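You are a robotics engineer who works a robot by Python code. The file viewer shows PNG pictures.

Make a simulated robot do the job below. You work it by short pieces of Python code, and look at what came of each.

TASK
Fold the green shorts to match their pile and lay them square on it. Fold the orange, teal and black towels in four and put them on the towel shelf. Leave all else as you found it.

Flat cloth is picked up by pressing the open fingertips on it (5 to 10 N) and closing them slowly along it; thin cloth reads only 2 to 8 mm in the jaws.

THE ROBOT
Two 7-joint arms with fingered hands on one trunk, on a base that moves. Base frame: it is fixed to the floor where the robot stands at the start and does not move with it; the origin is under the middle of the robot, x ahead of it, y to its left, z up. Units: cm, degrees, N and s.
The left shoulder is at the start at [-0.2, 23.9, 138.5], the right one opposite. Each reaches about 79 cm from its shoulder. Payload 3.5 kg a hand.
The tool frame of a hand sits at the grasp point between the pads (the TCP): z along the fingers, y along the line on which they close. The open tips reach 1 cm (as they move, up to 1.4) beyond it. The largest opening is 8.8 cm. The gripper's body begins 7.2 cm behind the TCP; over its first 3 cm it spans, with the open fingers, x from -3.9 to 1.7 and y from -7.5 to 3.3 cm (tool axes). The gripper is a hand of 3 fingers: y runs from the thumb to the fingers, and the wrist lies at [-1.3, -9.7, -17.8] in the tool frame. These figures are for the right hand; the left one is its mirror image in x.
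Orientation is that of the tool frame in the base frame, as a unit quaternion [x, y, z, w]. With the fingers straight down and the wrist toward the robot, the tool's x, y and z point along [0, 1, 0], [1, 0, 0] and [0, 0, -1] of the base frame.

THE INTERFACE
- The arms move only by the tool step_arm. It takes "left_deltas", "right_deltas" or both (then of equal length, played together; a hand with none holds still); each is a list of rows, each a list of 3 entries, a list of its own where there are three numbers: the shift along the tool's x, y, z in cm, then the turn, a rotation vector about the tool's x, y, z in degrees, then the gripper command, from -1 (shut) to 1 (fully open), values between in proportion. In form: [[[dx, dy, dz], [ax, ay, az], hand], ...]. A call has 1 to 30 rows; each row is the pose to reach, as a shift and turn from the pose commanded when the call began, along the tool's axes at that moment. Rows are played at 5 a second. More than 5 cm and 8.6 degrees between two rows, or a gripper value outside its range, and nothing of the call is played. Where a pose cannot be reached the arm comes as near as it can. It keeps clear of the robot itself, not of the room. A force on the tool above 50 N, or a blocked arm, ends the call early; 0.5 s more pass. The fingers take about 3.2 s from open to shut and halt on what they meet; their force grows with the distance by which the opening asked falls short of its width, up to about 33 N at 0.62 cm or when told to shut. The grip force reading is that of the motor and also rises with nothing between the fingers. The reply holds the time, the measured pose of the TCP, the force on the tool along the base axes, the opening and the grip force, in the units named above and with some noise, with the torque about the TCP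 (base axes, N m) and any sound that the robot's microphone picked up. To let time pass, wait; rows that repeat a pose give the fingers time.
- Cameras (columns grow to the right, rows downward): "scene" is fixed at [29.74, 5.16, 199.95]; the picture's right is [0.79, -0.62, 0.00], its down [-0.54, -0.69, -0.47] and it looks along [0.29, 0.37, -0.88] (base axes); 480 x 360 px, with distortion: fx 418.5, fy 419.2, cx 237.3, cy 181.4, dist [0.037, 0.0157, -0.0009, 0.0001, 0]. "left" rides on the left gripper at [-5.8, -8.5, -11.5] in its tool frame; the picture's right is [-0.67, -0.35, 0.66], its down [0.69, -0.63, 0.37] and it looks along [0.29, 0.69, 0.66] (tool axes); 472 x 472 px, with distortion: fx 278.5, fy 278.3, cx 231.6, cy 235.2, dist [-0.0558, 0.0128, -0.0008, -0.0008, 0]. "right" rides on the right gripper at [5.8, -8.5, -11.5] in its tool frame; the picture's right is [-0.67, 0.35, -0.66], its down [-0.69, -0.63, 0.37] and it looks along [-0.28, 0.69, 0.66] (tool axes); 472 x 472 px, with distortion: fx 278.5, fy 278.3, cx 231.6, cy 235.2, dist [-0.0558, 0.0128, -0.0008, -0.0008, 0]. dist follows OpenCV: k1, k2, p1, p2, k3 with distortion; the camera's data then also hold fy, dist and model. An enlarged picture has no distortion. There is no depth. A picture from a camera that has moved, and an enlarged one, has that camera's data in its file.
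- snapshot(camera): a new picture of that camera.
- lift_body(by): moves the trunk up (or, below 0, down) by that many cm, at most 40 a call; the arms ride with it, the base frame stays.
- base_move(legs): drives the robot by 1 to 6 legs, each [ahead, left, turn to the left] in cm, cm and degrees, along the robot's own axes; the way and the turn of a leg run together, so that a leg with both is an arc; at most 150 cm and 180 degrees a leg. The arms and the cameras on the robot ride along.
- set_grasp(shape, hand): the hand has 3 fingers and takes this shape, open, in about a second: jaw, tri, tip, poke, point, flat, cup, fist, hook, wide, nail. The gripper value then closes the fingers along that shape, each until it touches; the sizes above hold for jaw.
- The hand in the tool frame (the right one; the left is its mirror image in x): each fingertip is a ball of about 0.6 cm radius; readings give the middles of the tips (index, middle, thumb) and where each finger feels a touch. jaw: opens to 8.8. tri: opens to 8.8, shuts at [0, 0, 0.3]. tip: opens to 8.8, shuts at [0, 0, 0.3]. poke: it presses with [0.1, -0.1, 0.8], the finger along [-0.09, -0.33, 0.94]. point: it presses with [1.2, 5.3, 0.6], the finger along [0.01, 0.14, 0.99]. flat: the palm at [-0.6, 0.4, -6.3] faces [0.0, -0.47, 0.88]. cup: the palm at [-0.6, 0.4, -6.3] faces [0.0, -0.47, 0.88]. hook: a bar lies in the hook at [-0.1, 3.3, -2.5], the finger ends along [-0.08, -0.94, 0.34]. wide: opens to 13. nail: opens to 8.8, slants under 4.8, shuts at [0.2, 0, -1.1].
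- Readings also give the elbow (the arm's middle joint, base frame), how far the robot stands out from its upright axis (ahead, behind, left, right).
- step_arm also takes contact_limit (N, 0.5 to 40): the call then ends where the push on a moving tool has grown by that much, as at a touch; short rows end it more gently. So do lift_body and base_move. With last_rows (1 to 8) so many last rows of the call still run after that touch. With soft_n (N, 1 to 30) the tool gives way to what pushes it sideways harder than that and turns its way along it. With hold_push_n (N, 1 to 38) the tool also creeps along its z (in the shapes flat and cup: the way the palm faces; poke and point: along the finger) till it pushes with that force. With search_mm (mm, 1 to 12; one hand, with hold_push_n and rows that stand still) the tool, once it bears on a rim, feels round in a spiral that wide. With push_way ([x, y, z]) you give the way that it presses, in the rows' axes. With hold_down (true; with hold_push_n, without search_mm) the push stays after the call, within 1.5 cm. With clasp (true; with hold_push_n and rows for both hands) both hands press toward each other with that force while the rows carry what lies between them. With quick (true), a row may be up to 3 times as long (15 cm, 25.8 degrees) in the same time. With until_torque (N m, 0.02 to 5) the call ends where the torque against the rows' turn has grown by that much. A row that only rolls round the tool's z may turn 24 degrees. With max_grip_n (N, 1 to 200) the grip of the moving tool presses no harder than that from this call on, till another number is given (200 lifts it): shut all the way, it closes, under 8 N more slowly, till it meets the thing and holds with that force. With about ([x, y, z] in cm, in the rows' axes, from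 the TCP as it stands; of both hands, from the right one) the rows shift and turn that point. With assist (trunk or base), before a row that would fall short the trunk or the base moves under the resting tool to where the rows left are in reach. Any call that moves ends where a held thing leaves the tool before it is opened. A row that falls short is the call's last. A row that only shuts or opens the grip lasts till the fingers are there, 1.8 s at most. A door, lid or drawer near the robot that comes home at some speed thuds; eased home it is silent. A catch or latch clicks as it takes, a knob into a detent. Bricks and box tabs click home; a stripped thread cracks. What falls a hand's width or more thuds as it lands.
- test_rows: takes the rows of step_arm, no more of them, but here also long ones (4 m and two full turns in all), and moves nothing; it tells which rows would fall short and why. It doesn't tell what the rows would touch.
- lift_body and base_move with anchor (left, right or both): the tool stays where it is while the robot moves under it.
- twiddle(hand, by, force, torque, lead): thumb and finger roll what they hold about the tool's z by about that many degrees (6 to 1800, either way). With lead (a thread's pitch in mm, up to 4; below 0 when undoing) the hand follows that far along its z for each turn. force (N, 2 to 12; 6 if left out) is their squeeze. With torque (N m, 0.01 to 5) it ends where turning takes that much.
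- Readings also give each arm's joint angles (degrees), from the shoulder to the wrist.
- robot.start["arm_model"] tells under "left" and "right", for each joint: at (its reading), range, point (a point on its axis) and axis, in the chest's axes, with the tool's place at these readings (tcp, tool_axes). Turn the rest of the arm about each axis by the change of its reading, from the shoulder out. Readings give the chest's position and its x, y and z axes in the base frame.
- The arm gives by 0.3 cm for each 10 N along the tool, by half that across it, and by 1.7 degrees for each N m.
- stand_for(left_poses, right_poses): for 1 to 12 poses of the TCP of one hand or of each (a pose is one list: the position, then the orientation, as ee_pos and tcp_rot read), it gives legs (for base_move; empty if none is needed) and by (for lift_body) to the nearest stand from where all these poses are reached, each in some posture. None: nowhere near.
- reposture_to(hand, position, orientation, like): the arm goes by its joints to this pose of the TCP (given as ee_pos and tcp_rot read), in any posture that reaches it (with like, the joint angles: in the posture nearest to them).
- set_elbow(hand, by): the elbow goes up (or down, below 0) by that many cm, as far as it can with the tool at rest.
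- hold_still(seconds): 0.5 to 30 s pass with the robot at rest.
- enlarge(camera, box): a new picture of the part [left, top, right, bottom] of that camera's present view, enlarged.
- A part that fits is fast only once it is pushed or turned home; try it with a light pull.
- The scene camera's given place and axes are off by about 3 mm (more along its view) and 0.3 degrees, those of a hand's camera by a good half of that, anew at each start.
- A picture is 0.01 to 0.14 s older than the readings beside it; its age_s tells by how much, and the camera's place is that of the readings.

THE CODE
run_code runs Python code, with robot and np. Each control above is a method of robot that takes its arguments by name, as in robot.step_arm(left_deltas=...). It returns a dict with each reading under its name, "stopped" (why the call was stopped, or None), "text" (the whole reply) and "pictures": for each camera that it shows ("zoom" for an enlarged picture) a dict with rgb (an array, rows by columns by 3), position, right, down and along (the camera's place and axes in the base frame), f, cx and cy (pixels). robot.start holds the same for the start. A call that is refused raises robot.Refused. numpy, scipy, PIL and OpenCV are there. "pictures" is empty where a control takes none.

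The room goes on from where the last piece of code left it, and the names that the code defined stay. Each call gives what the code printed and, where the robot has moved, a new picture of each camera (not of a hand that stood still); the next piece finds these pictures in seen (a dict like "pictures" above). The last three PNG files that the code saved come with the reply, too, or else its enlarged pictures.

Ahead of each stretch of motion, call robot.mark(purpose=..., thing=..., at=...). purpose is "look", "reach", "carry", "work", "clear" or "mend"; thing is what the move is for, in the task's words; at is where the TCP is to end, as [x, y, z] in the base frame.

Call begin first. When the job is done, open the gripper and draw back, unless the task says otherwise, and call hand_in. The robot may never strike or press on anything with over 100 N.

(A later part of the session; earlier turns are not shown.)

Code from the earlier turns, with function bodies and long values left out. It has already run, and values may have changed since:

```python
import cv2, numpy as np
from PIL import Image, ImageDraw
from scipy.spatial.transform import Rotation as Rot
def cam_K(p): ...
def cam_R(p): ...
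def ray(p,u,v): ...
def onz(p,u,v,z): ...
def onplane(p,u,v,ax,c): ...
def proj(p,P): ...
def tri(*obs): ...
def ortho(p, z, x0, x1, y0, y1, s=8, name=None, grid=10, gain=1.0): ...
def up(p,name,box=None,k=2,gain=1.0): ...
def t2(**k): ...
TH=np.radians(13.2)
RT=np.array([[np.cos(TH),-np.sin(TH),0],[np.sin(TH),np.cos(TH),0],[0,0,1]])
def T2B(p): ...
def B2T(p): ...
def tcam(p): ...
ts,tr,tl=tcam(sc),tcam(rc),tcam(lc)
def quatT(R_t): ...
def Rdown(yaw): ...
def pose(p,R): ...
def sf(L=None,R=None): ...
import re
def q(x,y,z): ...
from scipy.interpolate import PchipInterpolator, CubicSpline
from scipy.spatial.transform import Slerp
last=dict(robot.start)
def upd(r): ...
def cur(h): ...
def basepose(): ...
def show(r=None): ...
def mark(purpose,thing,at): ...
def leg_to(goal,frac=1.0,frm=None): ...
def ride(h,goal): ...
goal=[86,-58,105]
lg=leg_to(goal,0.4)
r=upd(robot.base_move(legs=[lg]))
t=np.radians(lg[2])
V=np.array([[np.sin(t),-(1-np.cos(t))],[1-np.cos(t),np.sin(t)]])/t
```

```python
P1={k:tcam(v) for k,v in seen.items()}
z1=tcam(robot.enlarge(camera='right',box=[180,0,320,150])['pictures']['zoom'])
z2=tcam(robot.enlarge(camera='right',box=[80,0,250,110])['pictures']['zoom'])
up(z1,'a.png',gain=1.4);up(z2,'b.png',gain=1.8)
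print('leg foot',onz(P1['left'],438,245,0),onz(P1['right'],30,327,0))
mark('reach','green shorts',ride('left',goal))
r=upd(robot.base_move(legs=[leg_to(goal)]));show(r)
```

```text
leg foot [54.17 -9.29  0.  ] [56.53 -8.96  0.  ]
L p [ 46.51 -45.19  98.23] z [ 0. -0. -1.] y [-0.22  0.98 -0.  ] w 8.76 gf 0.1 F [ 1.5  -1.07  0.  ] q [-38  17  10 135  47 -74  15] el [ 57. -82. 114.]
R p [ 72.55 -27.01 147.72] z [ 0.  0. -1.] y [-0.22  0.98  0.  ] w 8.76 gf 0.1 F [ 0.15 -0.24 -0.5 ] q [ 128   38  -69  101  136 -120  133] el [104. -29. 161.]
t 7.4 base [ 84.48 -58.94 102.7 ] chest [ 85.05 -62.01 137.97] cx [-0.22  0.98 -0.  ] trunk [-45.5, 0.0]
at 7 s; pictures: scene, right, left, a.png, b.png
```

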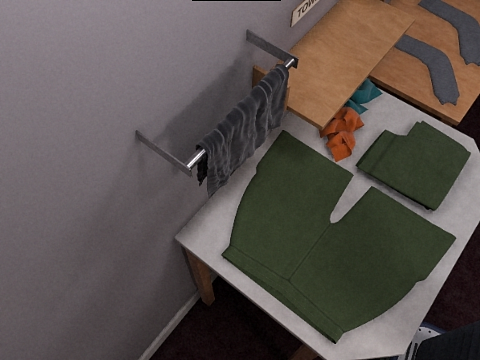

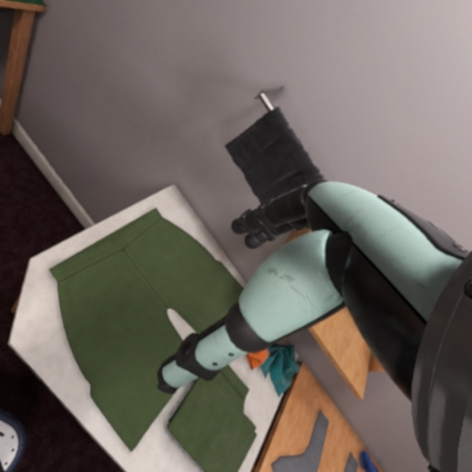

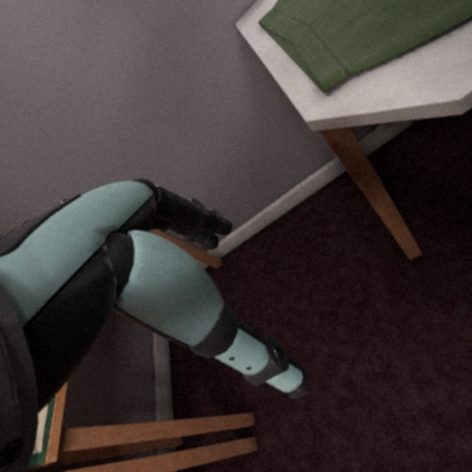

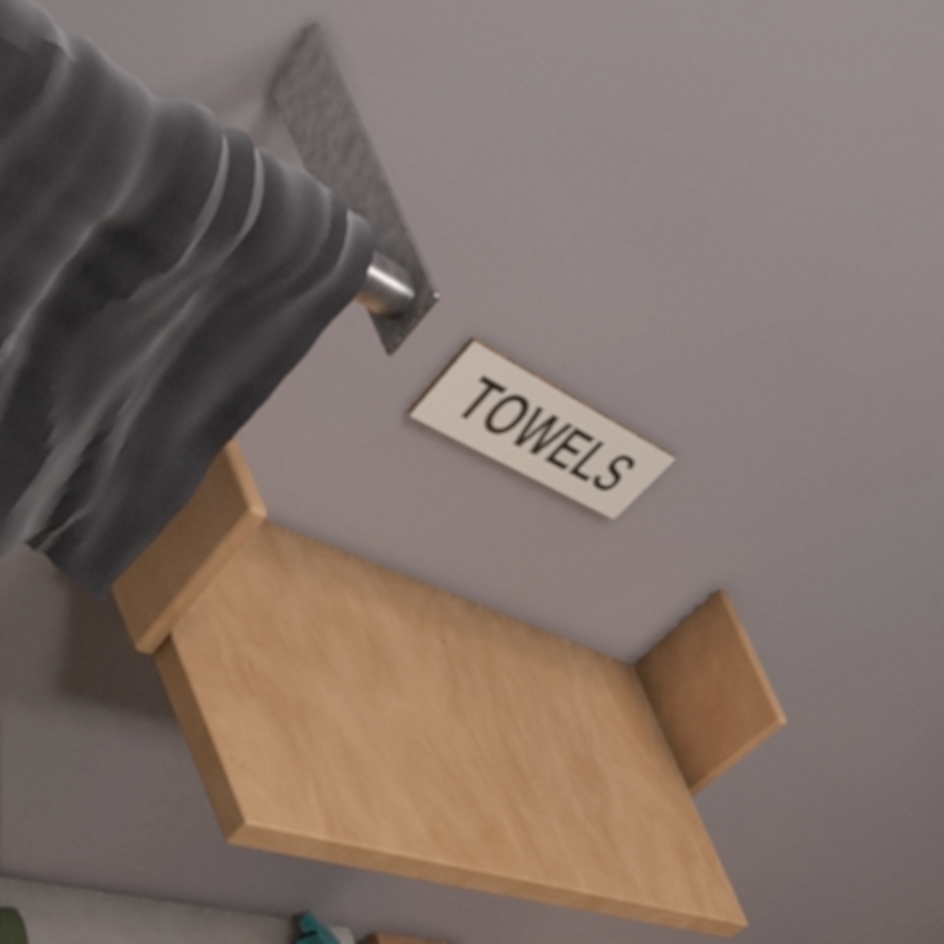

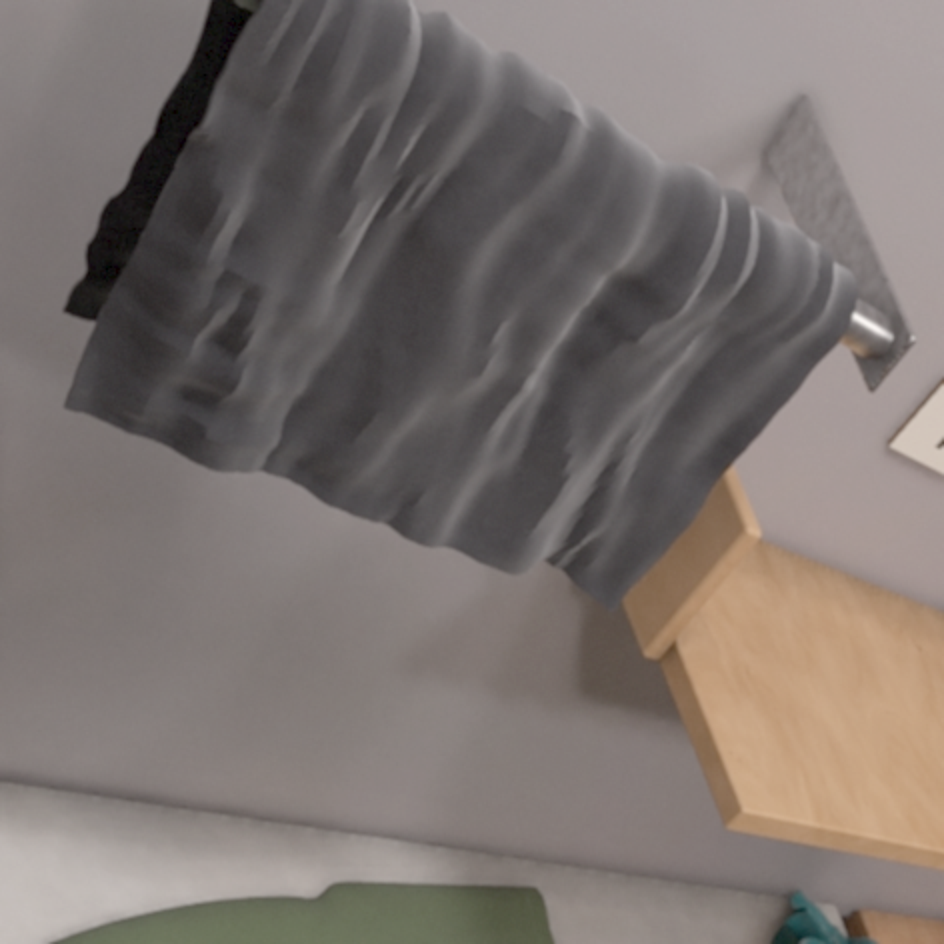

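```python
P2={k:tcam(v) for k,v in seen.items()}
print('black near corner',tri((z2,65/2,405/2),(ts,418/2,398/2),(P2['right'],225,146)))
print('black back corner',tri((z2,65/2,310/2),(ts,400/2,372/2)))
print('black far corner',onplane(z2,610/2,610/2,1,28.5))
print('bar end',tri((z2,885/2,338/2),(ts,587/2,123/2)))
print('cheek',tri((z1,265/2,515/2),(z2,760/2,535/2)),onplane(z1,265/2,515/2,0,92),onplane(z1,786/2,720/2,0,142))
zp=tcam(robot.enlarge(camera='right',box=[160,370,270,472])['pictures']['zoom'])
zt=tcam(robot.enlarge(camera='right',box=[230,325,320,415])['pictures']['zoom'])
zs=tcam(robot.enlarge(camera='scene',box=[345,110,480,220])['pictures']['zoom'])
up(zp,'a.png',gain=1.7);up(zt,'b.png',gain=1.5)
ortho(zs,82.3,103,145,-22,18,s=20,name='c.png',gain=2,grid=5)
AM=robot.start['arm_model']
def fk(h,qd,full=False):
    m=AM[h];R=np.eye(3);t=np.zeros(3);pts=[];axs=[]
    for i in range(7):
        a=np.array(m['axis'][i]);a=a/np.linalg.norm(a);p=np.array(m['point'][i])
        pts.append(R@p+t);axs.append(R@a)
        Ri=Rot.from_rotvec(a*np.radians(qd[i]-m['at'][i])).as_matrix()
        t=t+R@(p-Ri@p);R=R@Ri
    P=R@np.array(m['tcp'])+t;Rt=R@np.array(m['tool_axes']).T
    return (P,Rt,np.array(pts),np.array(axs)) if full else (P,Rt)
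def chest():
    return B2T(last['chest position']),RT.T@np.array(last['chest axes']).T
def ik(h,p,R,q0,ch=None,w=0.02,it=80,qref=None):
    c,C=ch or chest();pl=C.T@(np.array(p)-c);Rl=C.T@R
    lo,hi=np.array(AM[h]['range']).T;qq=np.array(q0,float);qref=qq.copy() if qref is None else np.array(qref,float)
    for k in range(it):
        P,Rt,pts,axs=fk(h,qq,True)
        e=np.r_[pl-P,20*Rot.from_matrix(Rl@Rt.T).as_rotvec()]
        J=np.vstack([np.cross(axs,P-pts).T,20*axs.T])
        Jp=J.T@np.linalg.inv(J@J.T+4*np.eye(6))
        dq=Jp@e+(np.eye(7)-Jp@J)@np.radians(qref-qq)*(w if k<it-15 else 0)
        dq*=min(1,0.3/max(1e-9,np.abs(dq).max()))
        qq=np.clip(qq+np.degrees(dq),lo+2,hi-2)
        if k>5 and np.linalg.norm(e)<0.02: break
    P,Rt,pts,axs=fk(h,qq,True)
    return qq,float(np.linalg.norm(pl-P)),float(np.degrees(np.linalg.norm(Rot.from_matrix(Rl@Rt.T).as_rotvec()))),pts@C.T+c
for h in('left','right'):
    P,Rt,pts,axs=fk(h,last[h+'_joint angles'],True);c,C=chest();print(C@P+c,cur(h)[0]);print(pts)
```

```text
black near corner (array([ 57.61,  28.12, 118.23]), [0.05, 0.35, 0.31])
black back corner (array([ 57.9 ,  30.9 , 119.83]), [0.01, 0.01])
black far corner [ 84.32  28.5  116.66]
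bar end (array([ 87.62,  29.14, 134.13]), [0.14, 0.14])
cheek (array([ 32.13, -22.76, 159.2 ]), [0.0, 0.0]) [ 92.    31.23 121.61] [142.    30.84 122.26]
[ 46.65 -45.22  98.39] [ 46.51 -45.19  98.23]
[[  3.96  17.17   0.13]
 [  2.74  23.79   0.53]
 [ -2.75  25.84  -6.34]
 [-13.32  31.62 -23.87]
 [ -3.99  33.55 -24.97]
 [ 15.11  35.16 -21.72]
 [ 18.42  35.16 -26.11]]
[ 72.7  -27.03 147.82] [ 72.55 -27.01 147.72]
[[  3.96 -17.43   0.1 ]
 [  5.53 -23.22   3.17]
 [ 12.2  -24.72   9.07]
 [ 27.88 -25.38  23.43]
 [ 29.06 -16.24  26.1 ]
 [ 27.07   3.04  27.61]
 [ 30.4    3.06  23.23]]
at 7 s; pictures: a.png, b.png, c.png
```

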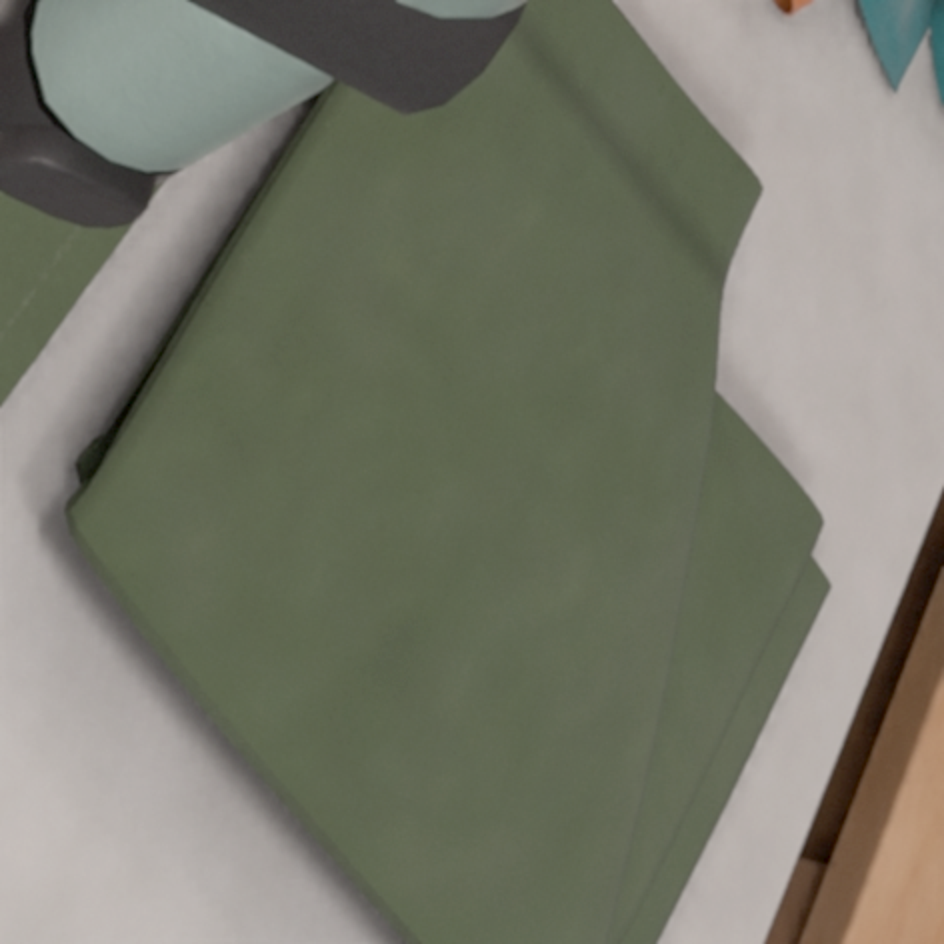

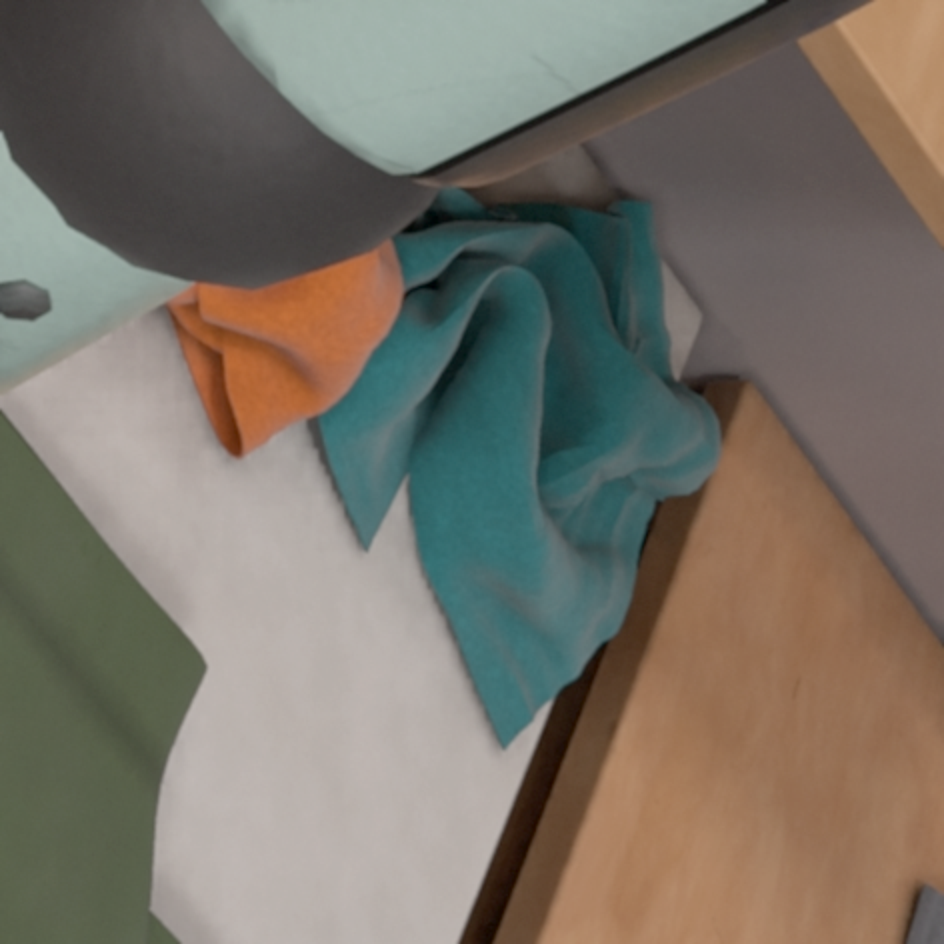

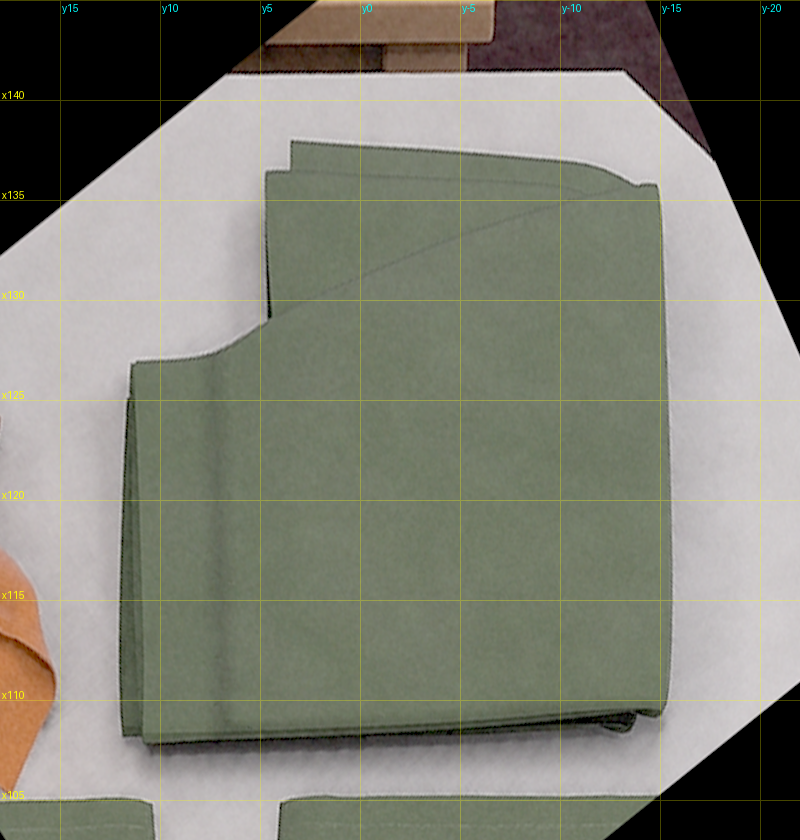

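```python
def Rp(yaw,pitch=0,roll=0):
    # fingers down with tool y at yaw; pitch>0 swings the fingers toward +tool y; roll about tool y
    return Rdown(yaw)@Rot.from_euler('x',-pitch,degrees=True).as_matrix()@Rot.from_euler('y',roll,degrees=True).as_matrix()
def ang(A,B): return np.degrees(np.linalg.norm(Rot.from_matrix(A.T@B).as_rotvec()))
GR={'left':1.0,'right':1.0}
def g_of(w): return float(np.clip(2*w/8.8-1,-1,1))
def plan(L=None,R=None,speed=3.6,aspeed=6.5,ease=True,nmin=1):
    W={h:w for h,w in(('left',L),('right',R)) if w}
    K={}
    for h,w in W.items():
        p,Rm=cur(h);k=[(p,Rm,GR[h])]
        for a in w:
            a=list(a)+[None]*(3-len(a))
            k.append((k[-1][0] if a[0] is None else np.array(a[0],float),k[-1][1] if a[1] is None else a[1],k[-1][2] if a[2] is None else a[2]))
        K[h]=k
    m=len(next(iter(K.values())));assert all(len(k)==m for k in K.values())
    d=[max(max(np.linalg.norm(k[i+1][0]-k[i][0])/speed,ang(k[i][1],k[i+1][1])/aspeed,0.3) for k in K.values()) for i in range(m-1)]
    s=np.r_[0,np.cumsum(d)];n=max(nmin,int(np.ceil(s[-1]+(1 if ease else 0))))
    while True:
        x=np.arange(1,n+1)/n
        if ease and n>3:
            v=np.minimum(1,np.minimum(np.arange(n)+.8,n-np.arange(n)-.3)/2.0);x=np.cumsum(v)/v.sum()
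        x=np.clip(x*s[-1],0,s[-1]);out={};ok=True
        for h,k in K.items():
            P=PchipInterpolator(s,np.array([a[0] for a in k]))(x)
            Q=Slerp(s,Rot.from_matrix([a[1] for a in k]))(x).as_matrix()
            G=np.interp(x,s,[a[2] for a in k]);out[h]=list(zip(P,Q,G))
            pp,qq=k[0][0],k[0][1]
            for a,b in zip(P,Q):
                if np.linalg.norm(a-pp)>4.7 or ang(qq,b)>8.2: ok=False
                pp,qq=a,b
        if ok: return out
        n+=1
def rows(poses,p0,R0):
    return [[[float(v) for v in R0.T@(p-p0)],[float(v) for v in np.degrees(Rot.from_matrix(R0.T@R).as_rotvec())],float(np.clip(g,-1,1))] for p,R,g in poses]
def test(pl):
    n=len(next(iter(pl.values())));idx=np.unique(np.linspace(0,n-1,min(n,30)).round().astype(int))
    t=robot.test_rows(**{h+'_deltas':rows([v[i] for i in idx],*cur(h)) for h,v in pl.items()})['text']
    return '\n'.join(l for l in t.split('\n') if 'fingertips at' not in l)
def run(pl,check=True,**kw):
    if check:
        t=test(pl)
        if 'every row is in reach' not in t: raise RuntimeError('NOT RUN: '+t)
    n=len(next(iter(pl.values())));ref={h:cur(h) for h in pl};nc=int(np.ceil(n/30));per=int(np.ceil(n/nc))
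    for i in range(0,n,per):
        r=upd(robot.step_arm(**{h+'_deltas':rows(v[i:i+per],*ref[h]) for h,v in pl.items()},**kw))
        for h,v in pl.items(): ref[h]=v[i:i+per][-1][:2];GR[h]=v[i:i+per][-1][2]
        if r.get('stopped'): print('STOPPED:',r['stopped']);break
    for l in r['text'].split('\n'):
        if not re.match(r'(left_|right_|time_s|trunk travel|robot x|stands out|chest )',l) and not l.startswith('stopped'): print('>',l)
    return r
def go(L=None,R=None,speed=3.6,aspeed=6.5,ease=True,nmin=1,check=True,**kw):
    return run(plan(L,R,speed,aspeed,ease,nmin),check,**kw)
print(Rp(90,20)[:,2])
qL=last['left_joint angles']
print(fk('left',qL)[0],fk('right',qL)[0])
qq,e1,e2,pts=ik('right',[101,-8,118],Rp(95),qL);print(qq,e1,e2,pts[3])
qq2,e1,e2,pts=ik('left',[60,-14,118],Rp(90),qL);print(qq2,e1,e2,pts[3])
mark('reach','green shorts',[101,-8,118])
r=upd(robot.reposture_to(hand='right',position=[float(v) for v in T2B([101,-8,118])],orientation=[float(v) for v in quatT(Rp(95))],like=[float(v) for v in qq]));show(r)
```

```text
[ 0.    0.34 -0.94]
[ 24.8   33.88 -39.49] [ 24.82 -34.08 -39.55]
[  27.72   11.09    8.57  119.05   60.75 -142.54   64.57] 0.011645417265081767 0.048766952900229456 [108.61 -34.81 113.45]
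[  35.05    2.49   -2.07  109.28   55.67 -133.11   52.47] 0.008069580029296619 0.03813560453778265 [ 57.38 -43.44 114.93]
L p [ 46.76 -45.11  98.32] z [ 0.  0. -1.] y [-0.22  0.98  0.  ] w 8.76 gf 0.1 F [-0.02 -0.1   0.2 ] q [-37  17  10 135  47 -74  15] el [ 57. -82. 114.]
R p [101.02  -8.03 118.02] z [ 0. -0. -1.] y [-0.09  1.   -0.  ] w 8.76 gf 0.0 F [ 0.04 -1.14 -1.1 ] q [  30   44  -14  119   76 -124   86] el [123. -32. 121.]
t 10.8 base [ 84.5  -58.93 102.7 ] chest [ 85.4  -61.89 137.98] cx [-0.22  0.98 -0.  ] trunk [-45.5, 0.0]
at 11 s; pictures: scene, right
```

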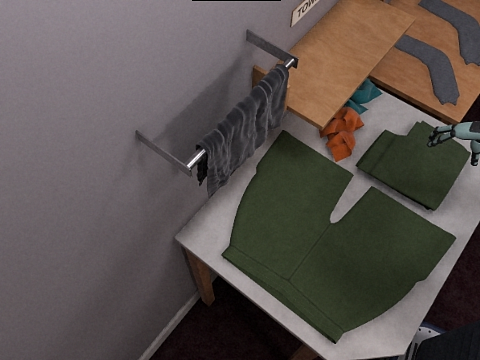

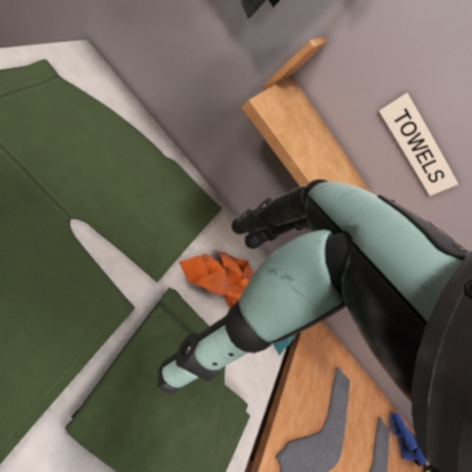

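```python
P3={k:tcam(v) for k,v in seen.items()}
mark('reach','green shorts',[60,-10,93])
r=go(L=[([52,-30,108],Rp(97),g_of(7)),([60,-10,118],Rp(92),g_of(5))],R=[([101.5,-4,118],Rp(94),g_of(7)),([102,0,118],Rp(92),g_of(5))],speed=4.4);show(r)
r=upd(robot.lift_body(by=-25));show(r);print(r['stands out'])
```

```text
> left joints allow a turn about the tool's z of: [130.0, -70.0]
> right joints allow a turn about the tool's z of: [50.0, -130.0]
L p [ 60.03  -9.98 118.04] z [ 0.  0. -1.] y [-0.04  1.    0.  ] w 4.84 gf 0.0 F [ 0.52 -0.84 -1.5 ] q [  41   12  -10  100   58 -123   58] el [ 53. -41. 118.]
R p [102.02   0.08 118.02] z [-0. -0. -1.] y [-0.04  1.   -0.  ] w 4.84 gf 0.0 F [0.31 0.03 0.  ] q [  38   41  -14  100   68 -113   73] el [120. -29. 122.]
t 13.6 base [ 84.5  -58.93 102.7 ] chest [ 85.39 -61.64 137.93] cx [-0.22  0.98 -0.  ] trunk [-45.5, 0.0]
L p [60.03 -9.99 93.19] z [ 0.  0. -1.] y [-0.04  1.    0.  ] w 4.84 gf 0.1 F [-0.12 -1.41  0.9 ] q [  45    4   -2  114   60 -141   61] el [ 57. -38.  89.]
R p [102.08   0.02  93.18] z [-0.  0. -1.] y [-0.03  1.    0.  ] w 4.87 gf 0.1 F [0.53 0.49 1.  ] q [  43   59  -19  114   78 -110   87] el [125. -26. 101.]
t 17.2 base [ 84.5  -58.93 102.7 ] chest [ 84.33 -56.78 112.68] cx [-0.22  0.96 -0.17] trunk [-20.5, 25.0]
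[59.0, 25.0, 30.0, 55.0]
at 17 s; pictures: scene, right, left
```

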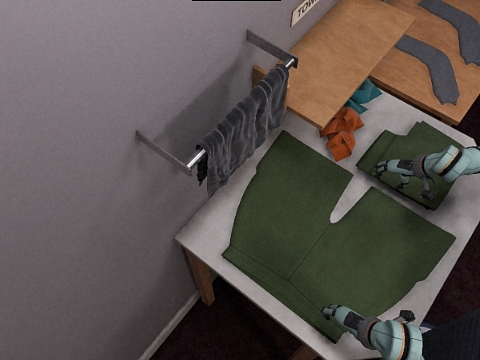

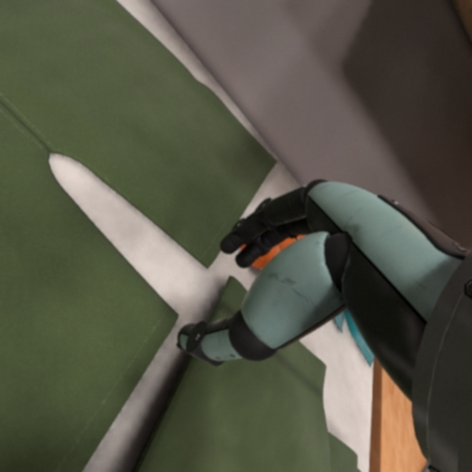

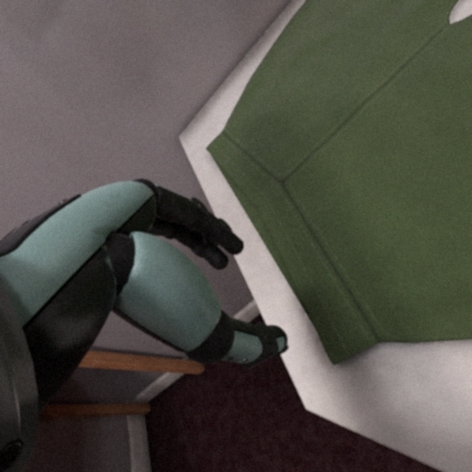

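```python
P4={k:tcam(v) for k,v in seen.items()}
print('hemL out',tri((P4['right'],277,163),(P3['right'],221,208),(ts,283.3,129.8)))
print('hemL in',tri((P4['right'],208,268),(P3['right'],159,281),(ts,352.7,174.7)))
print('waistL',tri((P4['left'],206,148),(P3['right'],45,59),(ts,221.8,255)))
print('waistR',tri((P4['left'],335,364),(ts,335.7,342.7)))
print('table corner',tri((P4['left'],179,138),(P3['right'],87,41),(ts,175.2,237.2)))
print(sf(L=[([61,24.5,81],Rp(90))],R=[([103.5,36.5,81],Rp(90))]))
print(sf(L=[([61,20,81],Rp(90))],R=[([103.5,30,81],Rp(90))]))
print(sf(R=[([103.5,36.5,81],Rp(90))]))
print(sf(R=[([103.5,30,81],Rp(90))]))
print(sf(L=[([61,24.5,81],Rp(90))]))
for h,p in(('left',[61,24.5,81]),('right',[103.5,36.5,81])):
    print(robot.test_rows(**{h+'_deltas':rows([(np.array(p),Rp(90),0)],*cur(h))})['text'])
```

```text
hemL out (array([105.81,  38.73,  81.26]), [0.36, 0.33, 0.11])
hemL in (array([105.93,  10.94,  80.34]), [0.29, 0.35, 0.08])
waistL (array([57.99, 26.58, 81.5 ]), [0.35, 0.41, 0.1])
waistR (array([ 58.38, -12.62,  81.42]), [0.28, 0.28])
table corner (array([53.66, 41.62, 80.24]), [0.44, 0.61, 0.26])
legs: [[22.5, 0.0, 0.0]]
by: -10.0
legs: [[15.0, -7.5, 0.0]]
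by: -10.0
legs: [[22.5, 0.0, 0.0]]
by: -10.0
legs: [[15.0, -7.5, 0.0]]
by: -10.0
legs: [[22.5, 0.0, 0.0]]
by: -10.0
left hand would fall short: row 1 (row 1: the arm is stretched; short by 13.6 cm and 1.0 degrees; no clear posture reaches the last pose from here; it does with the base 10.0 cm ahead and 0.0 to the left and the trunk moved by -15.0; with assist the robot looks for a place from which the rows are in reach)
left fingertips at the last pose, as now bent (base frame): [[53.6, 40.9, 80.7], [52.2, 40.5, 80.7], [54.5, 34.7, 80.8]]
right hand would fall short: row 1 (row 1: the arm is stretched; short by 15.3 cm and 1.0 degrees; no clear posture reaches the last pose from here; it does with the base 20.0 cm ahead and 0.0 to the left and the trunk moved by -15.0; with assist the robot looks for a place from which the rows are in reach)
right fingertips at the last pose, as now bent (base frame): [[91.1, 62.0, 80.7], [92.4, 62.4, 80.7], [93.0, 56.1, 80.8]]
at 17 s; pictures: scene
```

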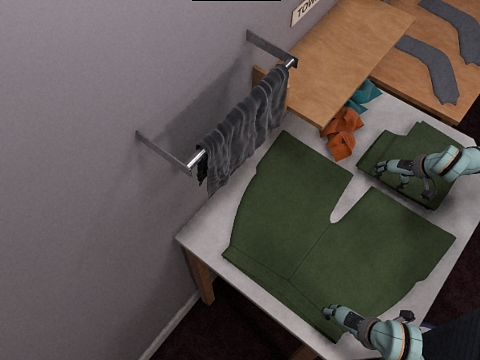

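```python
zz=tcam(robot.enlarge(camera='scene',box=[360,270,480,360])['pictures']['zoom']);up(zz,'a.png',gain=2)
for z in (25,40,60,80,100): print(z,onz(ts,415,335,z),onz(ts,445,338,z))
print(proj(ts,[[84.5,-58.9,z] for z in (0,30,60,80,110)]))
# does stand_for heed the room? ask for a pose that would need the base inside the table
for v in (40,45,50,55,60): print(v,sf(R=[([103.5,v,81],Rp(90))]).replace('\n',' '))
for v in (20,25,30,35,40,45): print('shelf',v,sf(R=[([110,v,116],Rp(90))]).replace('\n',' '))
```

```text
25 [ 94.07 -39.85  25.  ] [100.42 -49.24  25.  ]
40 [ 88.59 -36.58  40.  ] [ 94.39 -45.17  40.  ]
60 [ 81.28 -32.23  60.  ] [ 86.36 -39.74  60.  ]
80 [ 73.97 -27.88  80.  ] [ 78.32 -34.32  80.  ]
100 [ 66.66 -23.52 100.  ] [ 70.29 -28.89 100.  ]
[[424.4  393.87]
 [457.49 391.48]
 [505.13 388.31]
 [550.76 385.61]
 [661.16 380.54]]
40 legs: [[15.0, -15.0, 0.0], [0.0, 0.0, 30.0]] by: -10.0
45 legs: [[15.0, -22.5, 0.0], [0.0, 0.0, 30.0]] by: -10.0
50 legs: [[15.0, -22.5, 0.0], [0.0, 0.0, 30.0]] by: -10.0
55 legs: [[82.5, 37.5, 0.0], [0.0, 0.0, -15.0]] by: -10.0
60 legs: None by: None
shelf 20 legs: [[15.0, -7.5, 0.0]] by: 0.0
shelf 25 legs: [[15.0, -7.5, 0.0], [0.0, 0.0, 15.0]] by: 0.0
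shelf 30 legs: [[15.0, -7.5, 0.0], [0.0, 0.0, 15.0]] by: 0.0
shelf 35 legs: [[7.5, -22.5, 0.0], [0.0, 0.0, 60.0]] by: 10.0
shelf 40 legs: [[7.5, -22.5, 0.0], [0.0, 0.0, 60.0]] by: 10.0
shelf 45 legs: None by: None
at 17 s; pictures: scene, a.png
```

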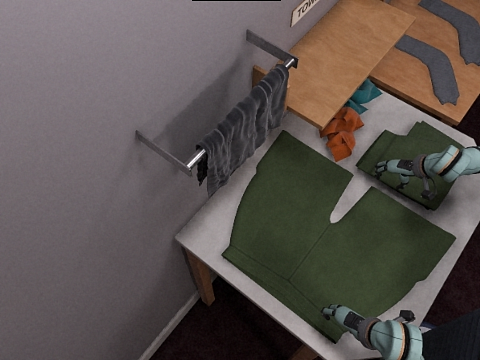

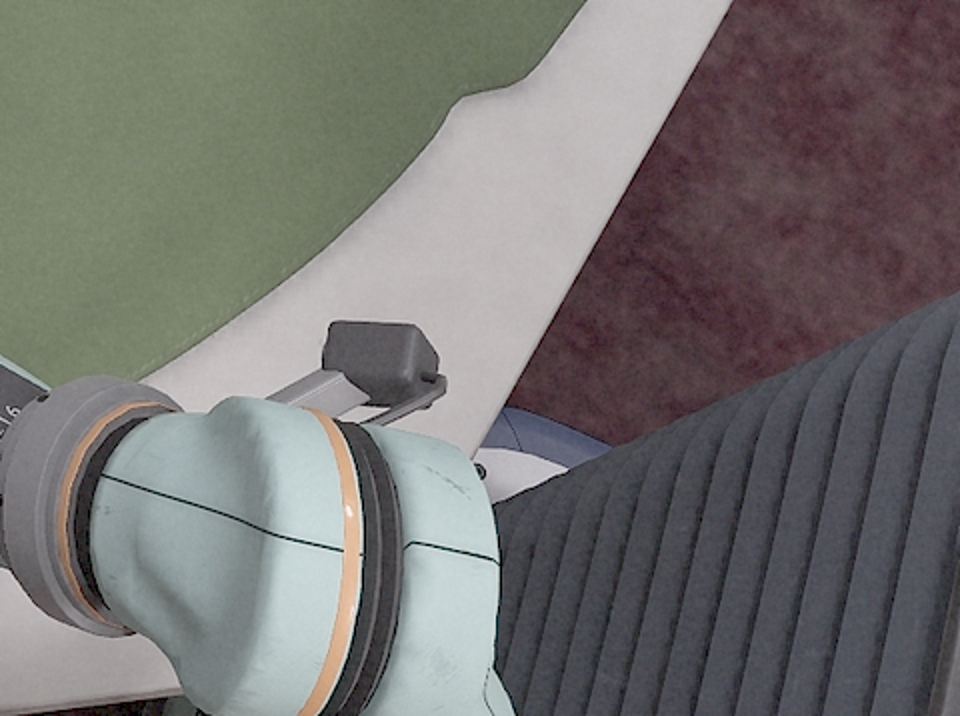

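```python
print(last['left_fingertips'],last['right_fingertips'])
goal=[85,-42,104]
mark('reach','green shorts',ride('right',goal))
t0=last['time_s'];r=upd(robot.base_move(legs=[leg_to(goal)]));show(r)
for lift in (0,-5):
    c,C=chest();c=c+[0,-lift*0.6,lift]
    for h,p in(('left',[60.7,23.3,81.5]),('right',[103.3,35.3,81.5])):
        qq,e1,e2,pts=ik(h,p,Rp(90),last[h+'_joint angles'],ch=(c,C));print(lift,h,qq,round(e1,1),round(e2,1),pts[3])
```

```text
[[-0.52, 3.07, 0.32], [0.93, 3.03, 0.29], [0.0, -3.12, 0.25]] [[0.46, 3.0, 0.26], [-0.95, 3.13, 0.33], [-0.08, -3.18, 0.12]]
L p [59.38  6.49 93.03] z [-0. -0. -1.] y [-0.06  1.   -0.  ] w 4.84 gf 0.0 F [ 0.81 -0.91  0.4 ] q [  45    4   -2  113   60 -141   61] el [ 57. -22.  89.]
R p [101.14  17.49  93.  ] z [-0.  0. -1.] y [-0.06  1.    0.  ] w 4.87 gf 0.0 F [-0.53 -0.49  0.1 ] q [  43   59  -19  114   78 -110   87] el [125.  -8. 101.]
t 19.3 base [ 85.69 -42.37 104.  ] chest [ 84.82 -39.67 112.68] cx [-0.24  0.96 -0.17] trunk [-20.5, 25.0]
0 left [ 63.43  10.28 -16.61  53.34  39.95 -75.44  33.08] 0.0 0.0 [ 55.29 -14.72  96.72]
0 right [ 59.83  39.2  -26.38  50.69  53.73 -68.61  45.65] 0.0 0.0 [113.52  -1.72  99.98]
-5 left [ 59.27  11.27 -12.89  70.98  44.37 -93.04  40.34] 0.0 0.0 [ 54.3  -13.12  90.06]
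-5 right [ 55.57  44.86 -23.35  69.    58.98 -83.27  56.08] 0.0 0.0 [117.04   0.07  94.94]
at 19 s; pictures: scene, right, left
```

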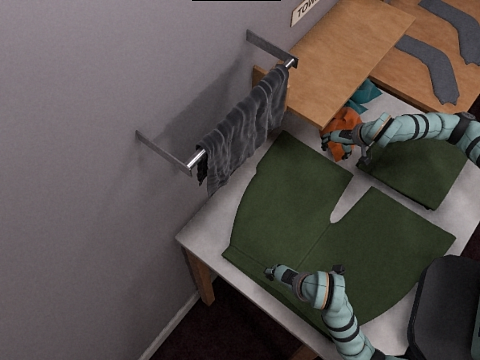

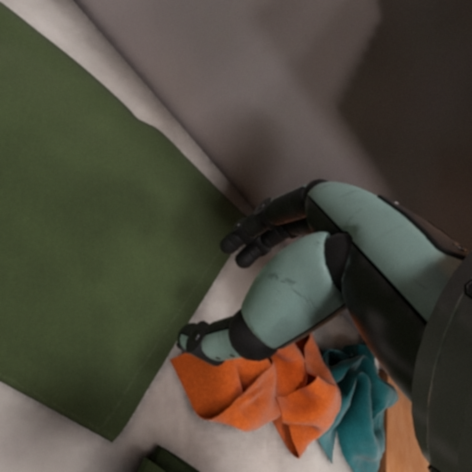

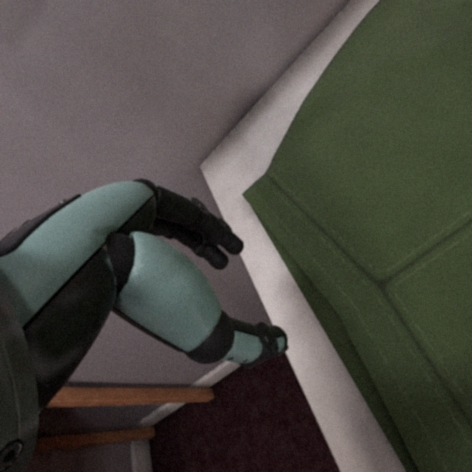

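```python
P5={k:tcam(v) for k,v in seen.items()}
print('waistL',tri((P5['left'],243,193),(P4['left'],206,148),(ts,221.8,255)), onz(P5['left'],243,193,81),onz(P5['left'],267,174,81))
zo=tcam(robot.enlarge(camera='right',box=[160,300,400,472])['pictures']['zoom']);up(zo,'c.png',gain=1.4)
mark('reach','green shorts',[103.3,35.3,83.3])
r=go(L=[([60,14,87.5],Rp(91),None),([60.7,23.2,83.5],Rp(90),None)],R=[([102,23,85.2],Rp(91),None),([103.3,35.3,83.3],Rp(90),None)],speed=3.2);show(r)
```

```text
waistL (array([58.15, 26.61, 81.11]), [0.12, 0.05, 0.08]) [58.22 26.8  81.  ] [62.27 26.12 81.  ]
> left joints allow a turn about the tool's z of: [40.0, -60.0]
> right joints allow a turn about the tool's z of: [50.0, -40.0]
L p [60.69 23.13 83.66] z [ 0.    0.01 -1.  ] y [-0.    1.    0.01] w 4.84 gf 0.1 F [ 0.61 -0.04 -0.3 ] q [ 64  12 -18  58  43 -80  37] el [ 54. -15.  97.]
R p [103.3   35.28  83.27] z [ 0. -0. -1.] y [ 0.  1. -0.] w 4.87 gf 0.1 F [-0.25  0.26 -0.6 ] q [ 60  41 -26  53  56 -72  48] el [114.  -2. 101.]
t 21.9 base [ 85.69 -42.38 104.  ] chest [ 84.78 -39.58 112.64] cx [-0.24  0.96 -0.17] trunk [-20.5, 25.0]
at 22 s; pictures: scene, right, left, c.png
```

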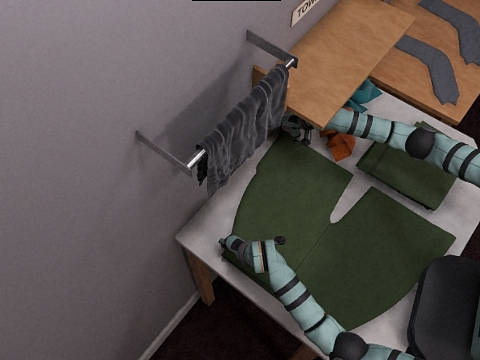

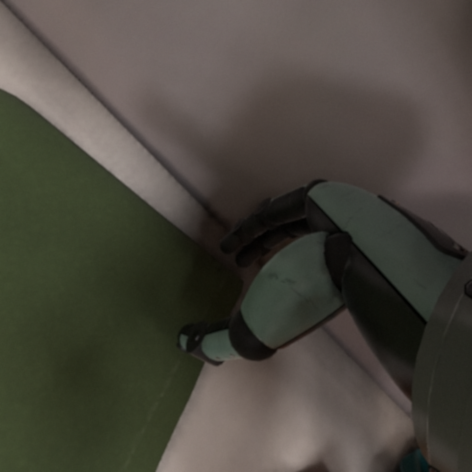

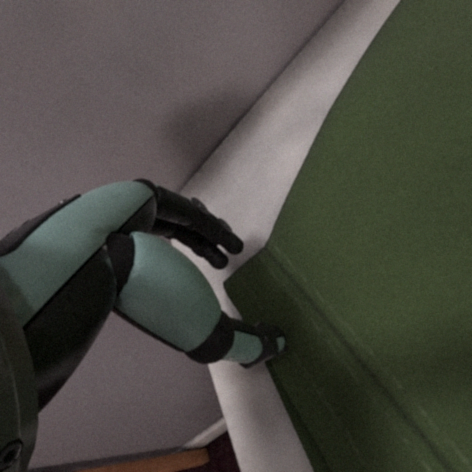

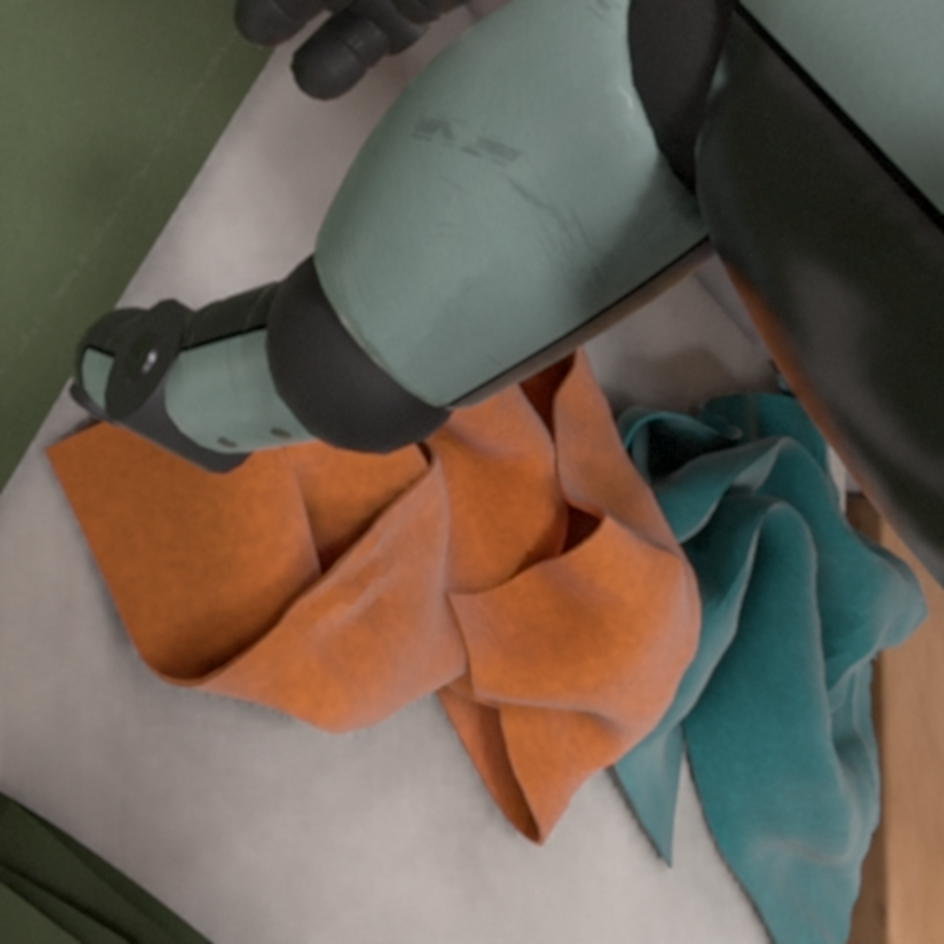

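```python
def tips(h):
    p,R=cur(h);return np.array(last[h+'_fingertips'])@R.T+p
def zoom(camname,box): return tcam(robot.enlarge(camera=camname,box=[int(b) for b in box])['pictures']['zoom'])
def snap(camname): 
    r=robot.snapshot(camera=camname);return tcam(r['pictures'][camname])
def draw(p,name,pts=(),k=2,gain=1.5):
    im=(255*(p['rgb']/255.)**(1/gain)).astype(np.uint8)
    I=Image.fromarray(im).resize((int(im.shape[1]*k),int(im.shape[0]*k)),Image.BICUBIC);d=ImageDraw.Draw(I)
    for P in pts:
        u,v=(proj(p,P)[0]+.5)*k;d.ellipse([u-4,v-4,u+4,v+4],outline=(255,0,0))
    I.save(name)
show()
for h,n in(('left','a.png'),('right','b.png')):
    z=zoom(h,[140,180,340,380]);T=tips(h);T2=T.copy();T2[:,2]=80.9
    draw(z,n,list(T)+list(T2),k=1.5,gain=2.2);print(h,T)
```

```text
L p [60.69 23.13 83.66] z [ 0.    0.01 -1.  ] y [-0.    1.    0.01] w 4.84 gf 0.1 F [ 0.61 -0.04 -0.3 ] q [ 64  12 -18  58  43 -80  37] el [ 54. -15.  97.]
R p [103.3   35.28  83.27] z [ 0. -0. -1.] y [ 0.  1. -0.] w 4.87 gf 0.1 F [-0.25  0.26 -0.6 ] q [ 60  41 -26  53  56 -72  48] el [114.  -2. 101.]
t 21.9 base [ 85.69 -42.38 104.  ] chest [ 84.78 -39.58 112.64] cx [-0.24  0.96 -0.17] trunk [-20.5, 25.0]
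left [[61.19 26.21 83.36]
 [59.74 26.16 83.38]
 [60.7  20.02 83.39]]
right [[102.85  38.29  83.  ]
 [104.26  38.41  82.93]
 [103.36  32.1   83.16]]
at 22 s; pictures: a.png, b.png
```

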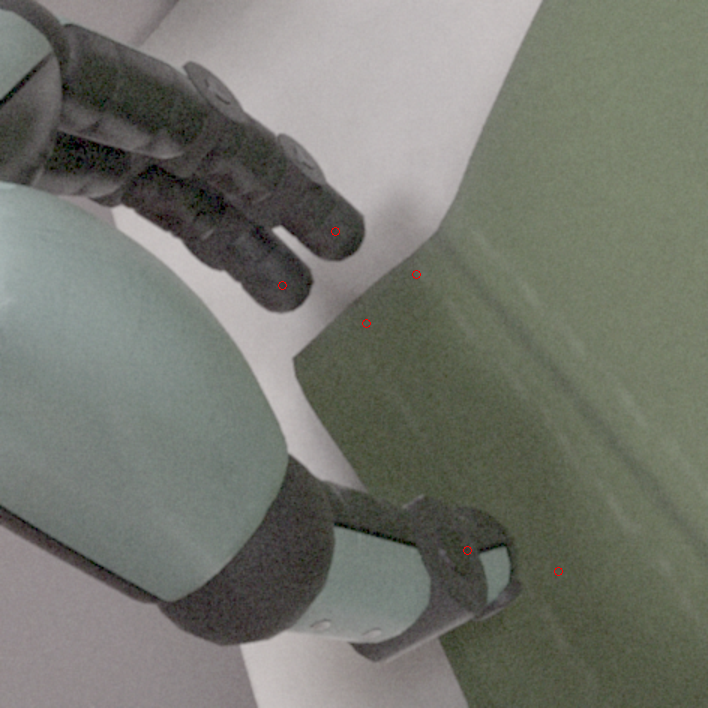

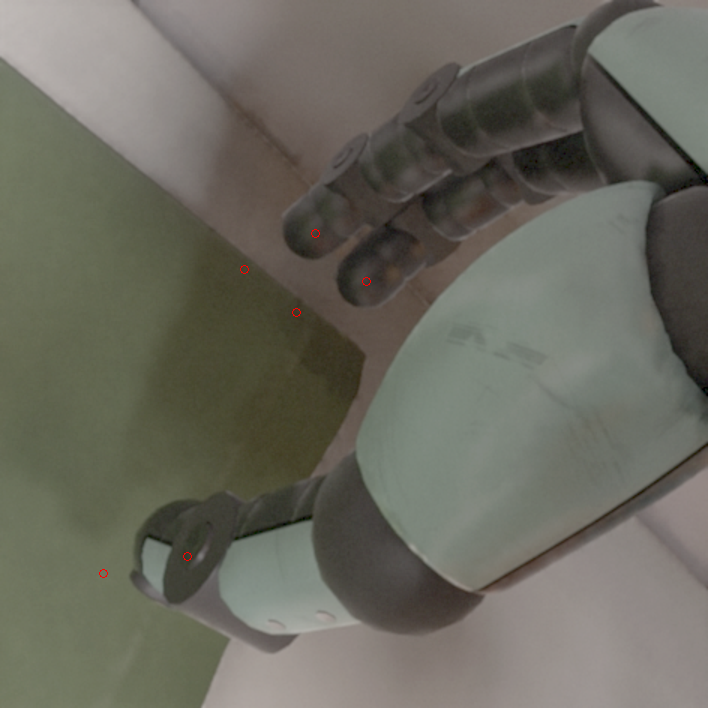

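```python
mark('reach','green shorts',[103.3,34.9,81.3])
def hold(n,hands,dp=None,g=None,**kw):
    # n rows: straight shift dp (table frame) and grip ramp to g
    pl={}
    for h in hands:
        p,R=cur(h);d=np.zeros(3) if dp is None else np.array(dp[h] if isinstance(dp,dict) else dp,float)
        g1=GR[h] if g is None else (g[h] if isinstance(g,dict) else g)
        pl[h]=[(p+d*(i+1)/n,R,GR[h]+(g1-GR[h])*(i+1)/n) for i in range(n)]
    return pl
def cat(a,n):
    return {h:v+[v[-1]]*n for h,v in a.items()}
B=('left','right')
r=run(cat(hold(2,B,{'left':[0,-.3,-1.3],'right':[0,-.4,-1.0]}),6),hold_push_n=7);show(r);print(r['text'])
```

```text
> left joints allow a turn about the tool's z of: [40.0, -60.0]
> right joints allow a turn about the tool's z of: [50.0, -40.0]
L p [60.69 22.81 81.2 ] z [ 0.    0.01 -1.  ] y [-0.    1.    0.01] w 4.87 gf 0.1 F [ 0.5  -0.94  8.1 ] q [ 63  12 -19  55  41 -75  35] el [ 55. -15.  96.]
R p [103.29  34.83  81.33] z [ 0.  0. -1.] y [0. 1. 0.] w 5.08 gf 0.0 F [0.69 1.17 7.2 ] q [ 59  40 -27  52  54 -69  47] el [114.  -2. 100.]
t 23.8 base [ 85.69 -42.38 104.  ] chest [ 84.79 -39.84 112.66] cx [-0.24  0.96 -0.17] trunk [-20.5, 25.0]
time_s: 23.8
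left_ee_pos: [53.88, 36.07, 81.2]
left_tcp_rot: [-0.117, 0.993, 0.004, 0.0]
left_contact_force: [0.7, -0.8, 8.1]
left_mean force: [0.27, -0.3, 3.83]
left_ft_torque: [-0.08, 0.14, 0.21]
left_width: 4.87
left_grasp_force: 0.1
left_shape: jaw
left_fingertips: [[-0.52, 3.07, 0.32], [0.93, 3.03, 0.29], [0.0, -3.12, 0.25]]
left_joint angles: [62.6, 11.6, -19.4, 55.3, 41.2, -75.2, 35.1]
left_elbow: [56.6, -2.6, 96.4]
right_ee_pos: [92.61, 57.5, 81.33]
right_tcp_rot: [-0.113, 0.994, 0.001, 0.001]
right_contact_force: [0.4, 1.3, 7.2]
right_mean force: [0.5, 0.48, 4.63]
right_ft_torque: [-0.09, 0.02, 0.1]
right_width: 5.08
right_grasp_force: 0.0
right_shape: jaw
right_fingertips: [[0.52, 3.04, 0.35], [-0.95, 3.13, 0.33], [0.06, -3.09, 0.28]]
right_joint angles: [59.0, 39.7, -26.7, 52.2, 53.8, -69.0, 46.8]
right_elbow: [111.3, 23.7, 99.9]
left joints allow a turn about the tool's z of: [40.0, -60.0]
right joints allow a turn about the tool's z of: [50.0, -40.0]
trunk travel left (down, up): [-20.5, 25.0]
robot x, y, heading: [93.1, -21.69, 117.2]
stands out: [76.0, 26.0, 31.0, 45.0]
chest position: [91.65, -19.42, 112.66]
chest axes: [[-0.452, 0.8762, -0.167], [-0.8887, -0.4584, 0.0004], [-0.0762, 0.1485, 0.986]]
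at 24 s; pictures: scene, right, left
```

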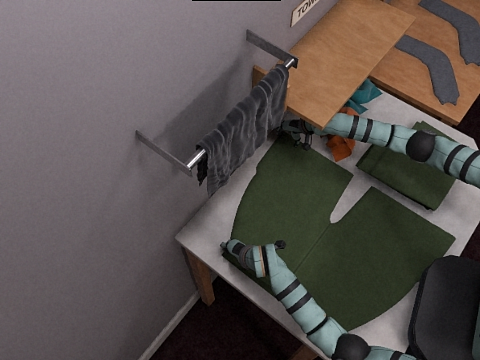

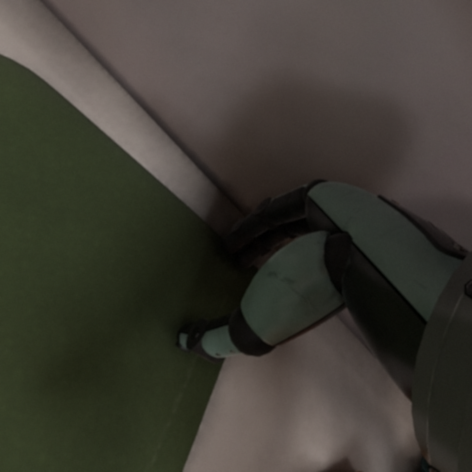

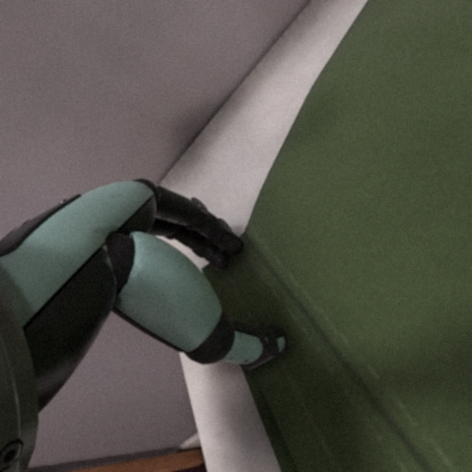

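```python
mark('work','green shorts',[103.3,32.9,81.3])
r=run(cat(hold(11,B,[0,-1.9,0],g=-1),3),hold_push_n=7);show(r)
print(last['left_fingertips'],last['right_fingertips'])
for h,n in(('left','a.png'),('right','b.png')):
    draw(zoom(h,[140,180,340,380]),n,k=1.5,gain=2.2)
```

```text
> left joints allow a turn about the tool's z of: [50.0, -70.0]
> right joints allow a turn about the tool's z of: [60.0, -50.0]
L p [60.74 20.93 81.15] z [ 0.    0.01 -1.  ] y [-0.    1.    0.01] w 0.9 gf 32.9 F [0.74 2.29 6.9 ] q [ 58  12 -19  64  42 -80  38] el [ 54. -17.  95.]
R p [103.24  33.    81.34] z [ 0.  0. -1.] y [0. 1. 0.] w 0.78 gf 32.6 F [-0.01  0.41  7.9 ] q [ 55  42 -26  61  54 -73  52] el [116.  -4.  99.]
t 27.0 base [ 85.69 -42.38 104.  ] chest [ 84.8  -39.8  112.65] cx [-0.24  0.96 -0.17] trunk [-20.5, 25.0]
[[-0.5, 1.1, 0.39], [0.92, 0.94, 0.19], [-0.12, -0.35, 0.0]] [[0.52, 0.99, 0.32], [-0.85, 0.91, 0.19], [0.1, -0.23, 0.0]]
at 27 s; pictures: scene, right, left, a.png, b.png
```

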